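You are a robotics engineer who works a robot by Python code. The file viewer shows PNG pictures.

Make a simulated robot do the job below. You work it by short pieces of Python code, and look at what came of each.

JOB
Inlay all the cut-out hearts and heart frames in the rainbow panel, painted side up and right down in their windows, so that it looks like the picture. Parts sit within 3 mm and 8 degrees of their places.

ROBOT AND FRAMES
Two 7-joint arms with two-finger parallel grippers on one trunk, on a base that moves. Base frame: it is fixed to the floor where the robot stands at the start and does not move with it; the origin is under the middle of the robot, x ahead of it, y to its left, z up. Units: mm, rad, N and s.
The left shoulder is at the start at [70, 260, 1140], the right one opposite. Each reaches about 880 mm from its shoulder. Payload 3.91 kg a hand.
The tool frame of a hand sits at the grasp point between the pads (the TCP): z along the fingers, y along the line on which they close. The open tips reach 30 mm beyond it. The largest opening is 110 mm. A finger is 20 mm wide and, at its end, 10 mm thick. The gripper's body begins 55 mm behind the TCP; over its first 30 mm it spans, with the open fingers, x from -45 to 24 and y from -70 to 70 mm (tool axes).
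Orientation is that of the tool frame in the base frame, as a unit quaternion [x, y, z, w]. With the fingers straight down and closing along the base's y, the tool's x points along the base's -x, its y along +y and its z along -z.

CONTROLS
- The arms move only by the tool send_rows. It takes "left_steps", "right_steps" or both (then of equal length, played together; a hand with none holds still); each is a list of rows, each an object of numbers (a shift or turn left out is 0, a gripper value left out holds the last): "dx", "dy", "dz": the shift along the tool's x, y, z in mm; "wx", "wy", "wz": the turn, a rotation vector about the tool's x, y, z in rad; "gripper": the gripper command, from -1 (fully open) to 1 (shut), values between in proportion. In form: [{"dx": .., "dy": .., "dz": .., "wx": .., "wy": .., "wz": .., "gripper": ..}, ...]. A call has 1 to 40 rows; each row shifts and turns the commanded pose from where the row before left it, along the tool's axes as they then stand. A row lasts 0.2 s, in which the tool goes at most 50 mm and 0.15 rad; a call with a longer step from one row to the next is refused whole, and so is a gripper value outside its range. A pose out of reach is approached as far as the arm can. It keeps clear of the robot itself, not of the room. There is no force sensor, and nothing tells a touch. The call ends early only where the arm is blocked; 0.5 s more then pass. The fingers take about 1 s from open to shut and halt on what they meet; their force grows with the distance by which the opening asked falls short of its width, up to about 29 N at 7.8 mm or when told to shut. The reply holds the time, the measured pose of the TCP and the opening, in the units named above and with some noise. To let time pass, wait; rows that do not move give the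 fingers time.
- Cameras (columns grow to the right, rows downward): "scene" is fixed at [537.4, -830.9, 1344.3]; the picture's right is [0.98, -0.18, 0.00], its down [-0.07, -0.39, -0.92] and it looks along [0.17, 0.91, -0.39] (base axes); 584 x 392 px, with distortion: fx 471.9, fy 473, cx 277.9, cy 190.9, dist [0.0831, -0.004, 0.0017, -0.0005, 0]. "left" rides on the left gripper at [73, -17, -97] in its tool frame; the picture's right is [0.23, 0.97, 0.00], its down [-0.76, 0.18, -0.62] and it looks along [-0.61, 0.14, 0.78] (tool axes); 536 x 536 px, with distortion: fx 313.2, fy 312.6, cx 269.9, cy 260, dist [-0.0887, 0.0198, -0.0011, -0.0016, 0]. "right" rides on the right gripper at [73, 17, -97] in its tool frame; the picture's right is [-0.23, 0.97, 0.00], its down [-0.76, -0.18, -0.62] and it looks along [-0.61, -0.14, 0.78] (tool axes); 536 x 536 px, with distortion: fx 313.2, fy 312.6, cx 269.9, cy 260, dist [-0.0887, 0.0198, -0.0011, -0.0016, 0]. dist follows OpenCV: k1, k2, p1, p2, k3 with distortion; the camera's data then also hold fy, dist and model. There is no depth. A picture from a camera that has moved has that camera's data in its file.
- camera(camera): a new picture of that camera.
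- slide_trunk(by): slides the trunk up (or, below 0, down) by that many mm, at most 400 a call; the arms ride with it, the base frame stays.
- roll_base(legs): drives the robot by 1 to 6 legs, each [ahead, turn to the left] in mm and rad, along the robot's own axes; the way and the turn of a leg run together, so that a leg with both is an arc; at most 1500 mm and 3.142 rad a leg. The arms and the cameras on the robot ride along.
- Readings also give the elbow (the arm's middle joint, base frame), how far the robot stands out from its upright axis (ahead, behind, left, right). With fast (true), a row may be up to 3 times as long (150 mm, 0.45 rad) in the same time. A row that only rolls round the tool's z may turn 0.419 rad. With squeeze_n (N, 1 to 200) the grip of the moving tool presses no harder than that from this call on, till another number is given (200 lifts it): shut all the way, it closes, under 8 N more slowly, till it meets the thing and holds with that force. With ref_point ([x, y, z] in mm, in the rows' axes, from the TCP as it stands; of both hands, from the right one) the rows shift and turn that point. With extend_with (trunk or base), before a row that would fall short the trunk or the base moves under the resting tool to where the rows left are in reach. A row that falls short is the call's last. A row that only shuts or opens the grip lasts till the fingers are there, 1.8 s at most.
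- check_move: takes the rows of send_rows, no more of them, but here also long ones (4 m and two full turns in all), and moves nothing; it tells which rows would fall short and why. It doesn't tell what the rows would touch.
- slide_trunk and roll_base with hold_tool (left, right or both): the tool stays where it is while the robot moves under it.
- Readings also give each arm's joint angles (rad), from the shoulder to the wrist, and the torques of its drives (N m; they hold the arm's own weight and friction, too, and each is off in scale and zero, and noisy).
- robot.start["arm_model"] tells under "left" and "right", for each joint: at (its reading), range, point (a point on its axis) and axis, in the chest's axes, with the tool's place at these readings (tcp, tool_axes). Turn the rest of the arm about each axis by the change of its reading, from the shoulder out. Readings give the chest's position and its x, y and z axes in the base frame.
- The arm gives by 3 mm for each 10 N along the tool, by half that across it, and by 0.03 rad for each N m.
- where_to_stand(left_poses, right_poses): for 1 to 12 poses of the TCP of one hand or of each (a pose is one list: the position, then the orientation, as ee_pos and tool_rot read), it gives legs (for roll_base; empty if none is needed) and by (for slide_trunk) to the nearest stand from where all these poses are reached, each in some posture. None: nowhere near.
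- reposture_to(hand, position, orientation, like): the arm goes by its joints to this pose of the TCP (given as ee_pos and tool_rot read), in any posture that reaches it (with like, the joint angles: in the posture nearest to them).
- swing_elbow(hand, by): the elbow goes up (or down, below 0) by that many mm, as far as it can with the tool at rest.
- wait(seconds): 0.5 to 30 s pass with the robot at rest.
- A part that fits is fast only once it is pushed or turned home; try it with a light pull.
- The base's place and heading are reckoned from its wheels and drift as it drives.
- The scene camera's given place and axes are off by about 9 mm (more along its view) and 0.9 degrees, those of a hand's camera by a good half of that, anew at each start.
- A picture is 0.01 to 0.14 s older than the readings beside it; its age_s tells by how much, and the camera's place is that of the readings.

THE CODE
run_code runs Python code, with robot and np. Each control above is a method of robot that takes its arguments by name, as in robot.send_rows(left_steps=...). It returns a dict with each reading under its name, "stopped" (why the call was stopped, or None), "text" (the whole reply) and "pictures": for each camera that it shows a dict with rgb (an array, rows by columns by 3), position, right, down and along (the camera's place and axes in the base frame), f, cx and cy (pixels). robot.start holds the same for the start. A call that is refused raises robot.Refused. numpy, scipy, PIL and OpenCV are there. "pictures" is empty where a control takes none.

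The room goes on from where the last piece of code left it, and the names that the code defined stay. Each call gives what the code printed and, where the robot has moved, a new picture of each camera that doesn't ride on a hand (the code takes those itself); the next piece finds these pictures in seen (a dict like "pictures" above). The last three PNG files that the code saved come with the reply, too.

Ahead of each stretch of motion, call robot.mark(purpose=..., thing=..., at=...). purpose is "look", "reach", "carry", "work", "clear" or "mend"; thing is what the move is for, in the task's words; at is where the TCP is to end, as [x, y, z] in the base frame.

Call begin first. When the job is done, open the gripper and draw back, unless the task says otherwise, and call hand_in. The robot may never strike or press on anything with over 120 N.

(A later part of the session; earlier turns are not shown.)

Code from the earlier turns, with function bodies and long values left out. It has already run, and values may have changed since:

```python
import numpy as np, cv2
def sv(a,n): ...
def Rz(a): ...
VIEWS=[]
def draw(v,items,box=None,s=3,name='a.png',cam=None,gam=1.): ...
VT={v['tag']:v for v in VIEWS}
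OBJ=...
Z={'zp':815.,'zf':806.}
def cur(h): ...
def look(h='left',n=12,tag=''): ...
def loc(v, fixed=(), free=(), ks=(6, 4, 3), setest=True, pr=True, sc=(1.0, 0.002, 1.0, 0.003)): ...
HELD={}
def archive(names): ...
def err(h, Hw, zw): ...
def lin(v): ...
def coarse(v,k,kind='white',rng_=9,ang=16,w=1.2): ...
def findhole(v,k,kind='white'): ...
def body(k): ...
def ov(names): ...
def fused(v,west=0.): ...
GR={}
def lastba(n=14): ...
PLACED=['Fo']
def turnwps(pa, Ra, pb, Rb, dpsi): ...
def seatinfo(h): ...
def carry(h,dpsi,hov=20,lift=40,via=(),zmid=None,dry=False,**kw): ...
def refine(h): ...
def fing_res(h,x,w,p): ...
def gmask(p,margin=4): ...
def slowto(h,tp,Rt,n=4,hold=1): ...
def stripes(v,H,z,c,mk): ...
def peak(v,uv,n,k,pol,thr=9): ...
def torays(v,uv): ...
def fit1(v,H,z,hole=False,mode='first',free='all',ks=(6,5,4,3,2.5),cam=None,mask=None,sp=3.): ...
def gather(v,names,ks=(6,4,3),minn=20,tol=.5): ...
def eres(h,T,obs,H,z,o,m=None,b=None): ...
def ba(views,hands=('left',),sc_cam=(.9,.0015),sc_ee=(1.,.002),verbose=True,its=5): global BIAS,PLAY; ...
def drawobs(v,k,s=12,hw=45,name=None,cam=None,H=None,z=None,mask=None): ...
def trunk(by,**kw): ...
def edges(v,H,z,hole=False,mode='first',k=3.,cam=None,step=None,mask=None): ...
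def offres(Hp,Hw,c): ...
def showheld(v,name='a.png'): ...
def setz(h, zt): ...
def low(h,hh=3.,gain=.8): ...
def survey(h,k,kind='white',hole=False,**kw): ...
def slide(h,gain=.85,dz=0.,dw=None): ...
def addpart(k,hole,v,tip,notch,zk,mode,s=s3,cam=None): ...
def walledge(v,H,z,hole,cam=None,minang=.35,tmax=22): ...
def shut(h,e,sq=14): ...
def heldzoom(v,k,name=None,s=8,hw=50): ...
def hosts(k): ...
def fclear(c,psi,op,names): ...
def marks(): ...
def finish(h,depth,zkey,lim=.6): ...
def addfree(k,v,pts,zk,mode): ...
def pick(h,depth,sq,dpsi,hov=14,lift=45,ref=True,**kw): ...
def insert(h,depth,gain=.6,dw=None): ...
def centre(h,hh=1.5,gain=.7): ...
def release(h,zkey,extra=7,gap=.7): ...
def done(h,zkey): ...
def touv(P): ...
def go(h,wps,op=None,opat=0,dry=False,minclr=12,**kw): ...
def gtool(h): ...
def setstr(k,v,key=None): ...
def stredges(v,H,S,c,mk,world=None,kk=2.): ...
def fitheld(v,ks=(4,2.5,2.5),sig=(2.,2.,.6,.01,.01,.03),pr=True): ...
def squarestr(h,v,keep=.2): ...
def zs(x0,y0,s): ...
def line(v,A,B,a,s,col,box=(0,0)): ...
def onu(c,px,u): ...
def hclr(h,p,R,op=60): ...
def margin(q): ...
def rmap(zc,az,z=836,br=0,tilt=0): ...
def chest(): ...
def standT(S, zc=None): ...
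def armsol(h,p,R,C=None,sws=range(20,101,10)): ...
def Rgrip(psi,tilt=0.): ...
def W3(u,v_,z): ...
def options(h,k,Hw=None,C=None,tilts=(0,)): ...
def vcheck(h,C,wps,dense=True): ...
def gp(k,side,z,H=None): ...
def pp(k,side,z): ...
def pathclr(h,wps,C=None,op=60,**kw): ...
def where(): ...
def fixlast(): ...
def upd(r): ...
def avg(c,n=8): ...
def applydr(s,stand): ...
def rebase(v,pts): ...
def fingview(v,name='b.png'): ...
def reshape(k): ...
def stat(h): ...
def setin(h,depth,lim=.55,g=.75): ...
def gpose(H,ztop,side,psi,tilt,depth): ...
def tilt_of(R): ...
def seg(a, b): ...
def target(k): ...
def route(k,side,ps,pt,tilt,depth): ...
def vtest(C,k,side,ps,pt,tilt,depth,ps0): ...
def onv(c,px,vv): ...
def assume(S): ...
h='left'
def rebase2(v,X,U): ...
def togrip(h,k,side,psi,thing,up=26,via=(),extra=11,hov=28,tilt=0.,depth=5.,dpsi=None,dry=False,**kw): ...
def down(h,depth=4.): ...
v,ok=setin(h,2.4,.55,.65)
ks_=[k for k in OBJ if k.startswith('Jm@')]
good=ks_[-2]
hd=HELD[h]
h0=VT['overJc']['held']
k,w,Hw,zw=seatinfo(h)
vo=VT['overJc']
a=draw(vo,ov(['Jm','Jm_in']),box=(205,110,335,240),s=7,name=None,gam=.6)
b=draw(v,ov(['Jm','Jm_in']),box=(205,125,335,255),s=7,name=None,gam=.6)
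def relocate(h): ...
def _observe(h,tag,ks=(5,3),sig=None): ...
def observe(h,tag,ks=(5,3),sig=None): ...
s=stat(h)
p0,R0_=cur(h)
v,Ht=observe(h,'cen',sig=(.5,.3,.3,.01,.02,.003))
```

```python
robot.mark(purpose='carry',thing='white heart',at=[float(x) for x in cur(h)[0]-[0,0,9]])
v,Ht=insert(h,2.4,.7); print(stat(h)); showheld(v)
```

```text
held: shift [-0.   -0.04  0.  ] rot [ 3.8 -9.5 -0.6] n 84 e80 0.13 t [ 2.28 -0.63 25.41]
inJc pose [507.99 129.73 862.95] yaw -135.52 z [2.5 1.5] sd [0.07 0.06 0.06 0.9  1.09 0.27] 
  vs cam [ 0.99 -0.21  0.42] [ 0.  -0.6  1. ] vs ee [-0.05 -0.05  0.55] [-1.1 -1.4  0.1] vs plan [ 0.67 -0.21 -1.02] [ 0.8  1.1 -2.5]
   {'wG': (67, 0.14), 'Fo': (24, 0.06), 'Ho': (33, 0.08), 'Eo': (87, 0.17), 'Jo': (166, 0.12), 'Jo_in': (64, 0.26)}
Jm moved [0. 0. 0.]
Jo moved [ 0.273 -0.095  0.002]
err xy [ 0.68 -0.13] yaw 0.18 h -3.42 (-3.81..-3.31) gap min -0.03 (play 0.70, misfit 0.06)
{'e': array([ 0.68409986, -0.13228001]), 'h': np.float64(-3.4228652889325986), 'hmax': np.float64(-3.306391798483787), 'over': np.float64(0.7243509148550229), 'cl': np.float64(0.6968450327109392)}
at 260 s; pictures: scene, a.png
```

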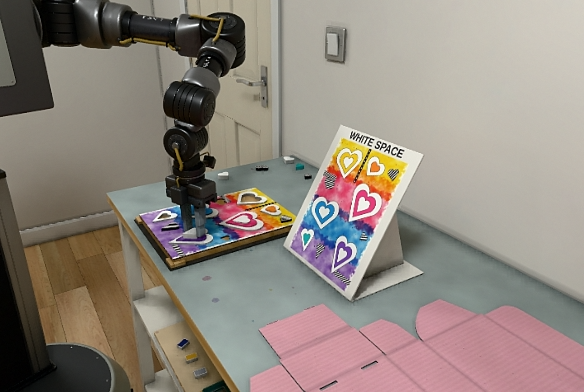

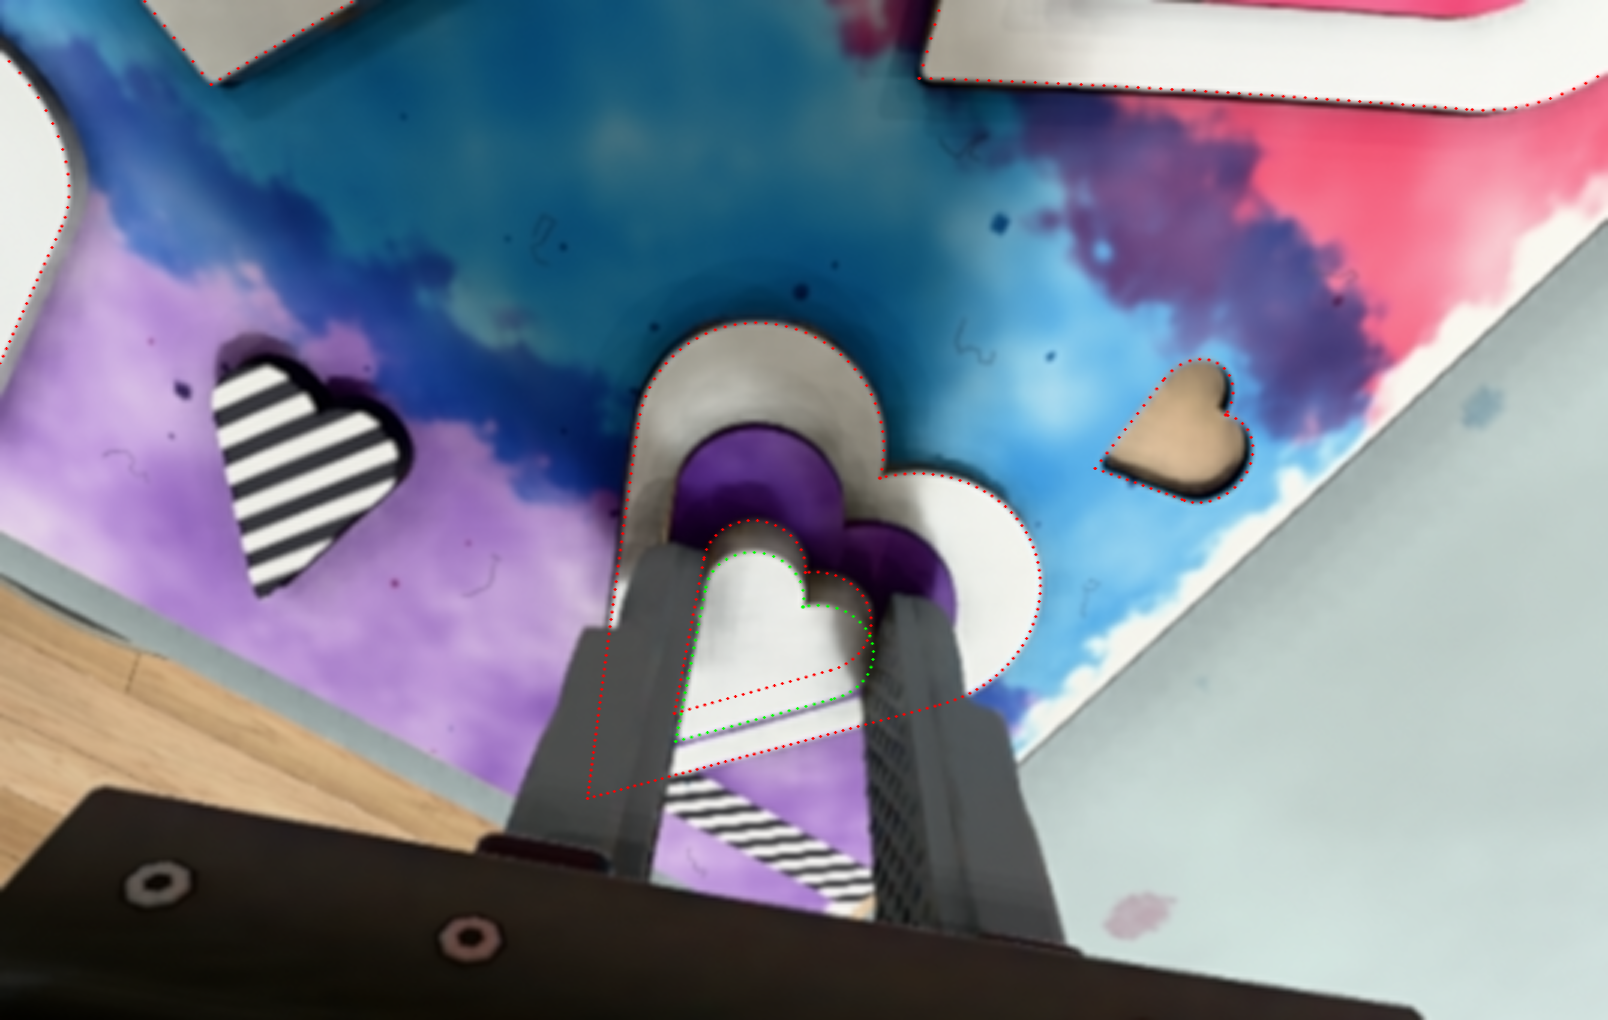

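```python
v=release(h,'zcp'); showheld(v,'b.png'); s=stat(h); print(s)
if s['hmax']<-9.8:
    done(h,'zcp'); print(PLACED); reshape('Am'); OBJ['Am']['H'][:3]=[883.9,415.7,2.41]
    kw=dict(tilt=-11,depth=6.5,dpsi=139,hov=26)
    if togrip(h,'Am',0,3,'',dry=True,**kw):
        v=togrip(h,'Am',0,3,'yellow heart frame',**kw); survey(h,'Am','sat',hole=True,rng_=5,ang=8)
```

```text
left t 261.8 pos [507.75 128.38 858.4 ] yaw -135.5 z-axis [ 0.002  0.001 -1.   ] open 34.8 q [1.466, 0.688, -1.969, 1.855, -1.147, -0.204, 1.237] elbow [609.17, 316.29, 1222.4] chest [-3.4, 308.41, 1268.7]
held: shift [-0.37 -0.56  1.01] rot [-2.  -7.  -0.8] n 153 e80 0.10 t [ 1.9  -1.19 28.84]
relJc pose [508.11 129.27 857.74] yaw -135.51 z [2.7 2.3] sd [0.07 0.05 0.05 0.83 1.07 0.29] 
  vs cam [ 1.36 -0.47  0.52] [ 1.4 -2.  -0.1] vs ee [ 0.36  0.89 -0.66] [ 1.6 -0.8  0.1] vs plan [ 0.13 -0.46  0.02] [ 0.8 -0.2  0. ]
   {'wG': (67, 0.15), 'Fo': (23, 0.05), 'Ho': (20, 0.09), 'Eo': (86, 0.16), 'Jm': (88, 0.44), 'Jo': (169, 0.12), 'Jo_in': (100, 1.32)}
Jm refit rejected [0.125 0.335 0.006]
Jo refit rejected [0.024 0.075 0.001]
err xy [-0.06 -0.57] yaw 0.23 h -12.07 (-12.16..-11.93) gap min -0.03 (play 0.70, misfit 0.06)
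top over expected -0.98
{'e': array([-0.05952055, -0.56930117]), 'h': np.float64(-12.073845185216896), 'hmax': np.float64(-11.929550745593588), 'over': np.float64(0.716873057399209), 'cl': np.float64(0.6968450327109392)}
['Fo', 'Ho', 'Is', 'Bo', 'Bm', 'Eo', 'Em', 'Ec', 'Cs', 'Jo', 'Jm', 'Fm', 'Ao', 'Jc']
clearance stand 113 wall 30
22 every row is in reach
clearance stand 113 wall 30
left t 266.6 pos [890.77 415.95 870.1 ] yaw 2.5 z-axis [ 0.193  0.004 -0.981] open 65.1 q [1.333, 1.059, -1.831, 0.606, -1.023, 0.206, 2.168] elbow [617.14, 457.51, 1205.0] chest [-2.51, 308.62, 1259.1]
coarse Am 58.2 [-1.  1.  0.]
Am fit [883.74 416.84   2.42  18.22  15.81  14.53  41.43  -0.39] 0.11 171 | expected [18.13 15.74 14.5  41.15 -0.39]
hole 58.8 0.6 [886.32 413.59   2.41  10.92   9.68   8.3   24.48  -0.39] 0.1 98
stand 2 [-0.02 -0.01 -0.1 ] stand 4 [0.17 0.09 0.02] BA cost 2267.7 bias [ 0.05  0.12  0.05 -0.12] play 0.665 {'zc': 813.92, 'zf': 807.96, 'zm': 811.04, 'zmp': 826.96, 'zo': 823.87, 'zp': 819.84, 'zs': 810.03} [array([ 2.03,  3.3 , -9.87,  2.99, -1.03, -7.48]), array([-0.87, -4.03, -0.1 ,  0.32, -1.49, -2.67])]
['Am', 'Am_in'] [883.58 416.87   2.42  18.14  15.74  14.49  41.2   -0.38] dx [-0.29 -0.25 -0.5 ]
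at 267 s; pictures: scene, b.png, a.png
```

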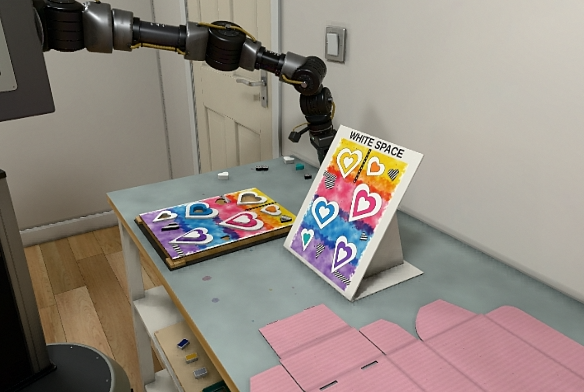

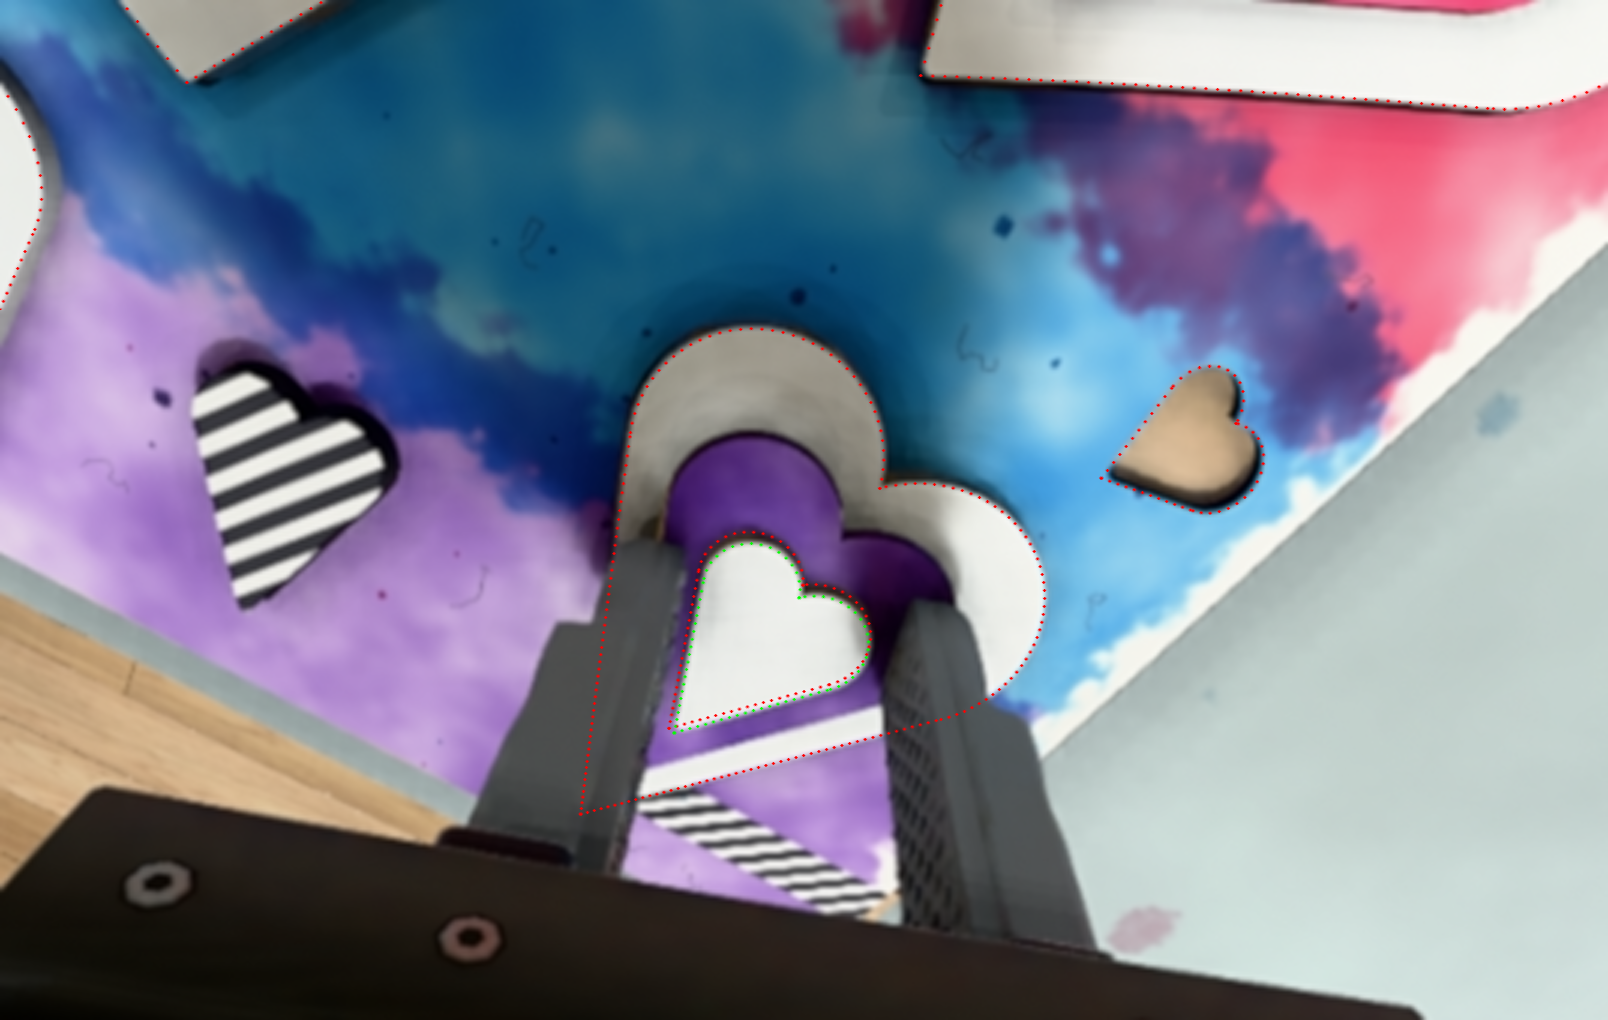

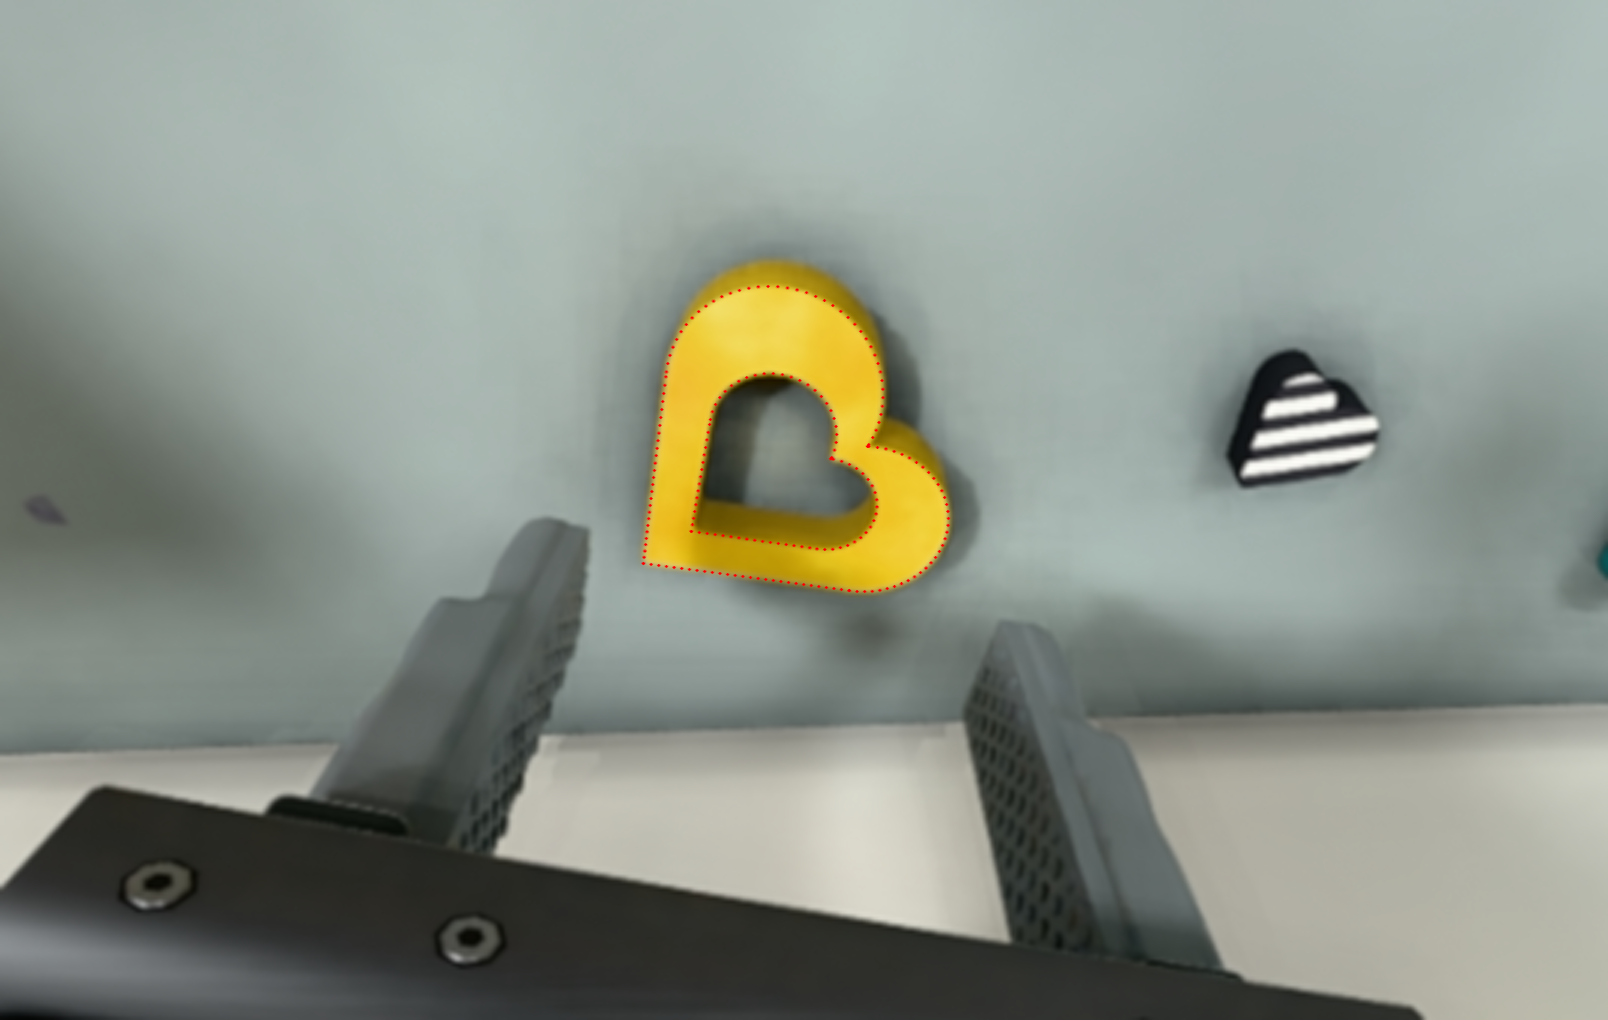

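```python
v=VIEWS[-1]; r_=fit1(v,OBJ['Gs']['H'],Z['zs'],mode='stripe',free='pose',ks=(4,3,2.5)); print(OBJ['Gs']['H'][:3],r_[0][:3],r_[1:])
v,ok=pick(h,6.6,14,-102,hov=14,lift=42); print(ok,stat(h),gtool(h))
```

```text
[850.17 494.87   2.82] [850.24330393 495.38849679   2.81805473] (np.float64(0.19314100204760287), 44)
clearance stand 221 wall 29
left t 267.9 pos [888.73 415.54 835.2 ] yaw 2.8 z-axis [ 0.193  0.009 -0.981] open 65.1 q [1.232, 1.009, -1.817, 0.525, -0.953, 0.25, 2.183] elbow [611.74, 444.59, 1175.3] chest [-2.44, 308.59, 1259.1]
atAm pose [888.58 416.04 834.3 ] yaw 2.92 z [191.9   8.2] sd [0.71 0.71 0.1  1.36 1.34 1.66] 
  vs cam [ 0.15 -0.5  -0.21] [ 0.5  1.3 -0.6] vs ee [-0.15  0.5  -0.9 ] [-1.1  1.   1.3] vs plan [-1.61  0.04 -1.49] [-1.5 -1.4  0.8]
   {'Am': (202, 0.17), 'Am_in': (117, 0.13)}
grasp in tool [-2.18 -0.54 21.91] yaw -0.1
left t 269.4 pos [888.24 414.74 836.9 ] yaw 2.9 z-axis [ 0.191  0.013 -0.982] open 53.8 q [1.239, 1.005, -1.817, 0.524, -0.963, 0.241, 2.182] elbow [611.34, 445.09, 1176.6] chest [-2.64, 308.99, 1259.1]
held: shift [0.56 0.49 0.73] rot [ 1.3  0.9 -6.6] n 348 e80 0.16 t [ 9.32  1.19 24.22]
width 54.62
gripAm pose [887.84 415.17 837.01] yaw 2.90 z [191.6  13.3] sd [0.71 0.71 0.71 1.66 1.66 1.66] 
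  vs cam [ 0.4  -0.43 -0.11] [-0.1  0.3  0.1] vs ee [-0.4   0.43  0.11] [ 0.2 -0.8 -0.3] vs plan [-0.46 -0.85  1.25] [5.1 0.3 0.8]
   {}
top in tool by landmarks 24.63 (0 points)
clearance stand 183 wall 33
left t 273.3 pos [660.43 318.84 874.  ] yaw -100.3 z-axis [-0.034 -0.189 -0.981] open 53.8 q [1.332, 1.361, -1.789, 1.761, -0.962, -0.04, 1.073] elbow [591.17, 564.62, 1236.5] chest [-3.14, 308.89, 1270.4]
held: shift [ 0.06  0.   -0.02] rot [0.1 2.1 0.6] n 347 e80 0.25 t [ 9.38  1.19 24.19]
overAm pose [659.23 319.19 874.65] yaw -100.15 z [ -32.6 -189.8] sd [0.04 0.05 0.1  0.85 0.51 0.36] 
  vs cam [-0.65  0.01  0.34] [ 1.1 -1.4  0.4] vs ee [-1.2   0.35  0.65] [-0.6 -0.7  2. ] vs plan [ 0.34 -0.29  0.23] [ 0.2 -0.4  1.1]
   {'Fo': (80, 0.13), 'Bo': (46, 0.08), 'Eo': (51, 0.12), 'Fm_in': (76, 0.15), 'Ao': (143, 0.18)}
err xy [ 0.38 -0.19] yaw 0.03 h 14.24 (14.16..14.30) gap min 0.25 (play 0.67, misfit 0.02)
stand 2 [-0.01  0.01 -0.02] stand 4 [-0.05  0.   -0.01] BA cost 2307.4 bias [ 0.05  0.12  0.05 -0.12] play 0.665 {'zc': 813.93, 'zf': 807.98, 'zm': 811.06, 'zmp': 826.91, 'zo': 823.88, 'zp': 819.84, 'zs': 810.04} [array([ 2.02,  3.29, -9.88,  2.94, -0.98, -7.44]), array([-0.87, -4.02, -0.1 ,  0.34, -1.47, -2.65])]
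held: shift [ 0.03 -0.04 -0.07] rot [0.5 0.7 1.7] n 346 e80 0.24 t [ 9.41  1.15 24.12]
Ao_in [660.94 323.68   0.62  18.79  16.42  14.48  42.16  -0.46] {'Fo': 0.09, 'Bo': 0.08, 'Eo': 0.12, 'Fm_in': 0.12, 'Ao': 0.16}
err xy [ 0.37 -0.19] yaw -0.02 h 14.25 (14.17..14.33) gap min 0.24 (play 0.66, misfit 0.01)
True {'e': array([ 0.3689072, -0.1901218]), 'h': np.float64(14.247181162867491), 'hmax': np.float64(14.331780144624872), 'over': np.float64(0.4149562008413754), 'cl': np.float64(0.6575752956023402)} (array([-0.52, -0.01, 26.1 ]), np.float64(-0.17370710327979566))
at 273 s; pictures: scene, a.png
```

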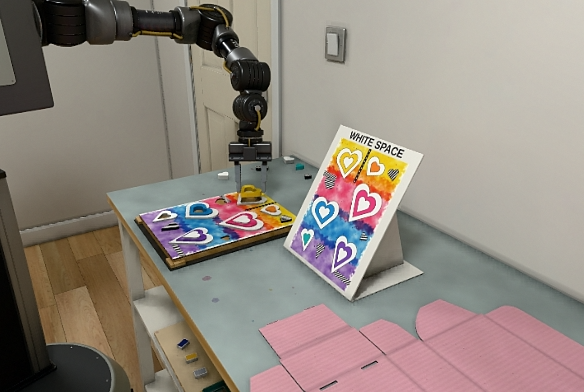

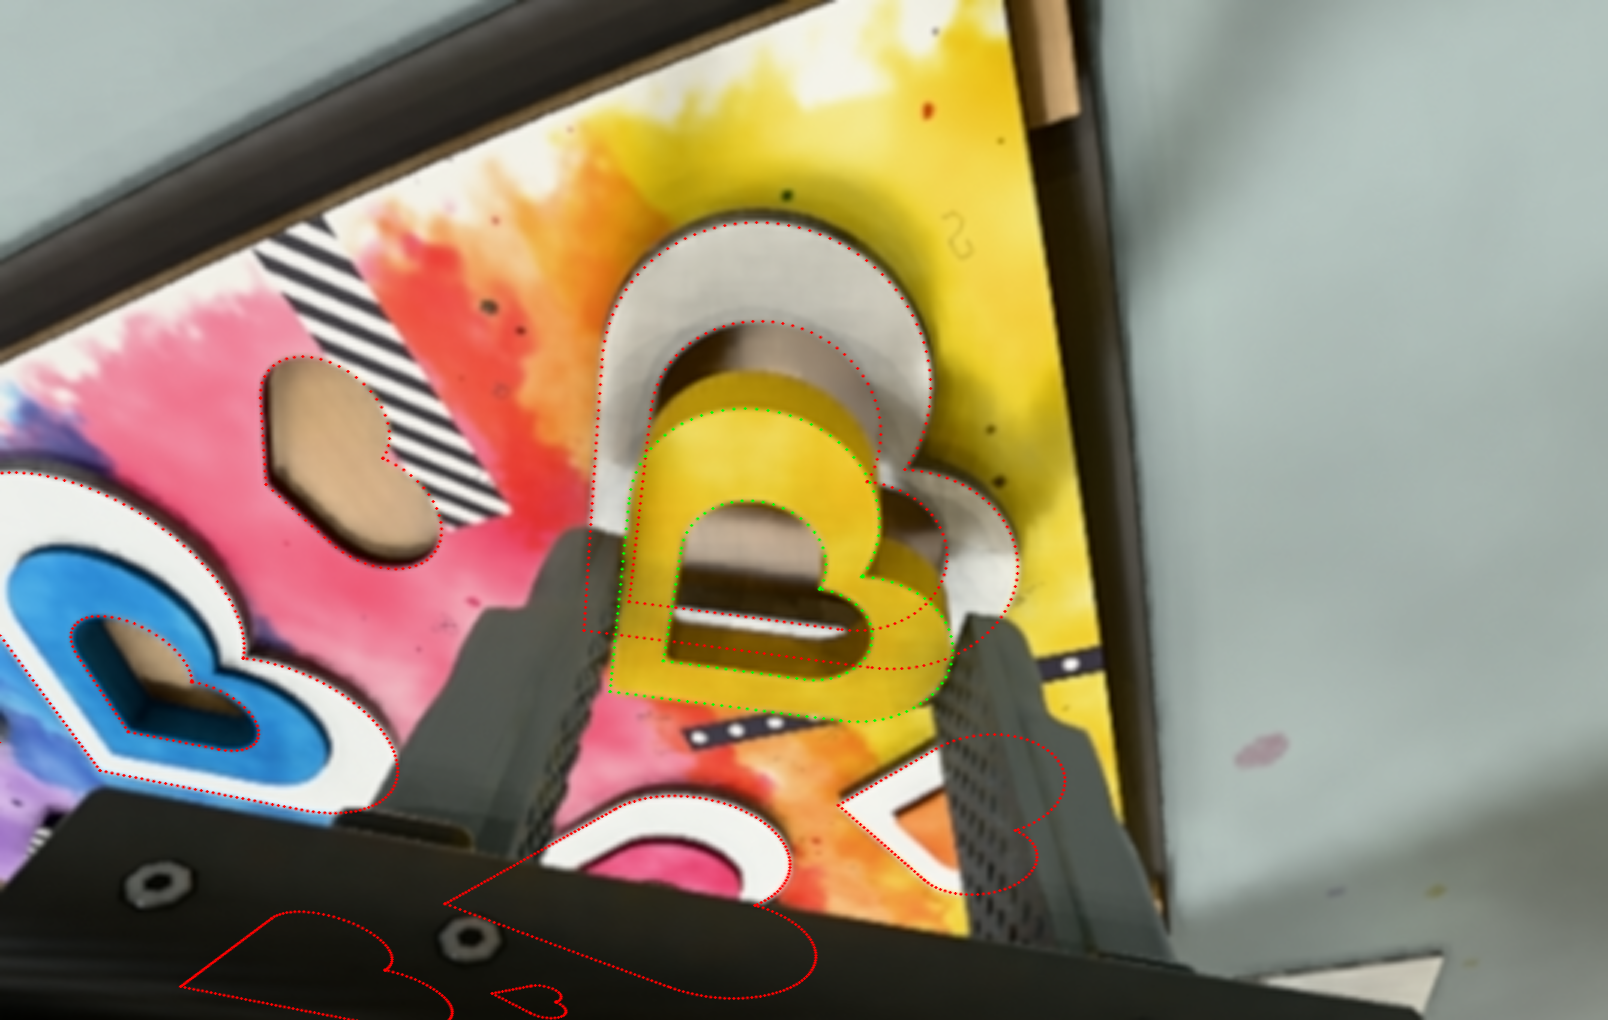

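```python
OBJ['Gs']['H'][:3]=r_[0][:3]
v,ok=setin(h,2.2,.55,.6); print(ok,stat(h)); showheld(v)
```

```text
held: shift [ 0.01 -0.   -0.  ] rot [1.5 1.3 0.6] n 332 e80 0.15 t [ 9.42  1.14 24.12]
lowAm pose [657.96 319.8  862.79] yaw -100.17 z [ -33.4 -189.6] sd [0.03 0.04 0.08 0.74 0.51 0.38] 
  vs cam [ 0.4  -0.62  0.54] [ 0.7 -0.7  1.5] vs ee [-0.82  0.67  0.19] [-0.4  0.1  1.6] vs plan [-1.16  0.47 -0.58] [2.1 0.1 0.1]
   {'wD': (82, 0.25), 'Fo': (61, 0.1), 'Bo': (35, 0.08), 'Eo': (31, 0.09), 'Fm_in': (64, 0.1), 'Ao': (125, 0.19)}
err xy [-1.03  0.49] yaw -0.06 h 2.44 (2.29..2.59) gap min -0.48 (play 0.66, misfit 0.01)
held: shift [ 0.02  0.   -0.06] rot [0.1 0.3 0.2] n 333 e80 0.15 t [ 9.44  1.15 24.06]
cenAm pose [658.97 318.47 862.46] yaw -100.18 z [ -33.6 -189.8] sd [0.03 0.04 0.1  0.83 0.52 0.39] 
  vs cam [ 0.92 -0.59  0.94] [0.1 0.8 0.6] vs ee [-0.81  0.33 -0.04] [-0.6  0.2  1.4] vs plan [ 0.28 -0.99  0.5 ] [-0.2  0.1 -0.2]
   {'Fo': (59, 0.08), 'Bo': (36, 0.06), 'Eo': (33, 0.09), 'Fm_in': (73, 0.11), 'Ao': (123, 0.15), 'Ao_in': (30, 0.13)}
err xy [-0.02 -0.81] yaw -0.08 h 2.15 (2.01..2.31) gap min -0.17 (play 0.66, misfit 0.01)
held: shift [ 0.   -0.    0.01] rot [ 0.8  0.8 -0.1] n 333 e80 0.15 t [ 9.44  1.14 24.07]
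cenAm pose [659.37 319.52 862.26] yaw -100.17 z [ -33.4 -190. ] sd [0.03 0.04 0.08 0.75 0.51 0.38] 
  vs cam [-0.16 -1.66  0.83] [2.2 0.7 2. ] vs ee [ 0.5  -0.51  0.16] [-0.8  0.1  1.7] vs plan [0.39 0.48 0.35] [-0.2 -0.1  0.3]
   {'wD': (82, 0.19), 'Fo': (58, 0.09), 'Bo': (35, 0.06), 'Eo': (30, 0.11), 'Fm_in': (60, 0.12), 'Ao': (120, 0.16)}
err xy [0.38 0.24] yaw -0.07 h 1.94 (1.77..2.13) gap min 0.19 (play 0.66, misfit 0.01)
held: shift [ 0.03  0.01 -0.03] rot [-4.   3.5  0.1] n 348 e80 0.16 t [ 9.47  1.15 24.04]
inAm pose [658.57 319.63 857.6 ] yaw -100.19 z [ -34.1 -189.5] sd [0.13 0.18 0.1  1.2  0.77 1.08] 
  vs cam [ 0.12 -1.37  1.63] [-0.1  0.5  0.7] vs ee [-0.   0.   0.2] [-0.3  0.7  1.1] vs plan [-0.62  0.23 -0.51] [ 0.5  0.6 -0.6]
   {'Fo': (54, 0.09), 'Bo': (28, 0.06), 'Fm_in': (52, 0.12), 'Ao': (129, 0.12)}
Ao moved [-0.03   0.012 -0.002]
err xy [-0.35  0.41] yaw 0.05 h -2.69 (-2.97..-2.44) gap min 0.11 (play 0.66, misfit 0.01)
True {'e': array([-0.35032344,  0.41433191]), 'h': np.float64(-2.6866957094922554), 'hmax': np.float64(-2.435554553095926), 'over': np.float64(0.542752862430202), 'cl': np.float64(0.6575752956026548)}
at 278 s; pictures: scene, a.png
```

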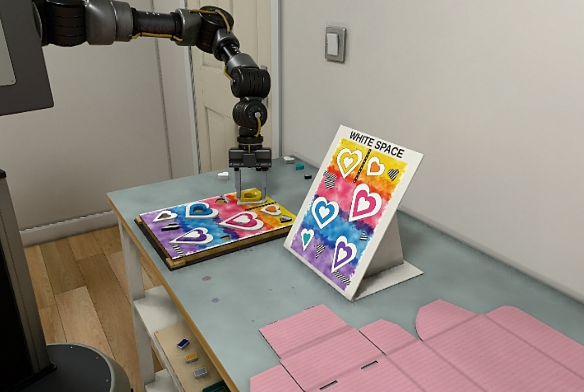

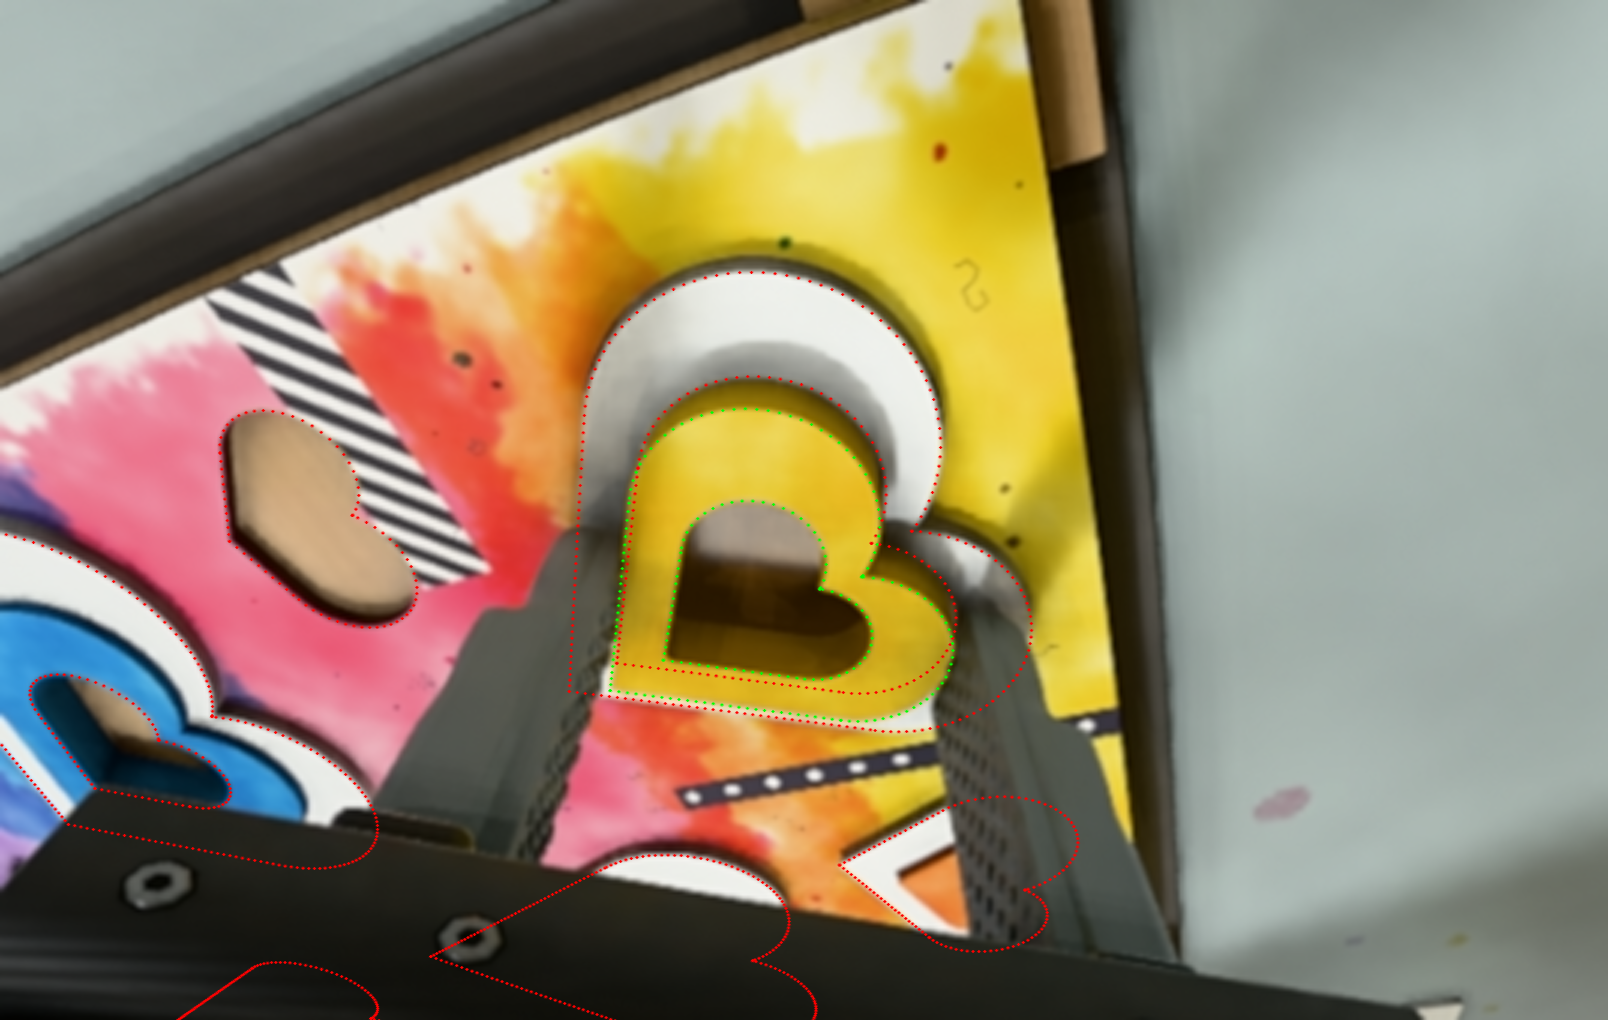

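```python
v=release(h,'zmp'); showheld(v,'b.png'); s=stat(h); print(s)
if s['hmax']<-7:
    done(h,'zmp'); print(PLACED); reshape('Gs')
    kw=dict(tilt=-10,depth=6.2,dpsi=115,hov=24,extra=12)
    if togrip(h,'Gs',0,15,'',dry=True,**kw):
        v=togrip(h,'Gs',0,15,'tiny striped heart',**kw); survey(h,'Gs'); drawobs(v,'Gs',s=14,hw=35,name='c.png')
```

```text
left t 278.6 pos [660.67 320.14 855.  ] yaw -100.2 z-axis [-0.035 -0.193 -0.98 ] open 60.7 q [1.285, 1.344, -1.799, 1.726, -0.902, -0.04, 1.051] elbow [594.13, 560.23, 1232.6] chest [-3.2, 308.9, 1270.4]
held: shift [-1.26 -0.35  0.01] rot [-1.3  4.8 -5.2] n 426 e80 0.23 t [ 8.91  0.8  27.6 ]
relAm pose [659.95 320.4  855.9 ] yaw -100.21 z [ -35.7 -193.2] sd [0.14 0.15 0.09 1.12 0.74 0.98] 
  vs cam [ 0.51 -0.37  0.75] [0.2 1.  0.5] vs ee [-0.72  0.26  0.9 ] [ 0.1  0.3 -0.6] vs plan [ 1.38  0.77 -0.04] [-3.8  1.5 -0.5]
   {'Fo': (47, 0.09), 'Bo': (30, 0.07), 'Fm_in': (50, 0.1), 'Ao': (187, 0.13)}
Ao moved [ 0.401 -0.19  -0.   ]
err xy [-0.    0.02] yaw 0.34 h -7.79 (-7.82..-7.76) gap min 0.50 (play 0.66, misfit 0.01)
top over expected 0.18
{'e': array([-0.0038735 ,  0.01539464]), 'h': np.float64(-7.788085816172156), 'hmax': np.float64(-7.755560243559103), 'over': np.float64(0.1519754802663239), 'cl': np.float64(0.6575752956026512)}
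['Fo', 'Ho', 'Is', 'Bo', 'Bm', 'Eo', 'Em', 'Ec', 'Cs', 'Jo', 'Jm', 'Fm', 'Ao', 'Jc', 'Am']
clearance stand 184 wall 47
20 every row is in reach
clearance stand 184 wall 47
left t 282.9 pos [851.33 495.73 865.1 ] yaw 15.6 z-axis [ 0.166  0.047 -0.985] open 33.0 q [1.187, 1.3, -1.646, 0.911, -1.031, 0.056, 2.402] elbow [596.58, 546.54, 1218.4] chest [-2.1, 309.2, 1265.7]
Gs fit [851.88 494.61   2.75   5.52   7.51   5.15  15.57  -0.19] 0.16 46 | expected [ 5.54  6.76  5.29 16.38  0.85]
stand 2 [ 0.01 -0.01  0.09] stand 4 [ 0.02 -0.07  0.18] BA cost 2394.0 bias [ 0.05  0.12  0.05 -0.12] play 0.664 {'zc': 813.9, 'zf': 807.95, 'zm': 811.03, 'zmp': 826.84, 'zo': 823.84, 'zp': 819.8, 'zs': 810.0} [array([ 2.01,  3.29, -9.88,  2.97, -0.93, -7.52]), array([-0.87, -4.03, -0.08,  0.34, -1.49, -2.65])]
['Gs'] [851.74 494.91   2.81   5.62   6.85   5.3   16.19   0.83] dx [ 0.82 -0.71 -0.33]
at 283 s; pictures: scene, b.png, a.png, c.png
```

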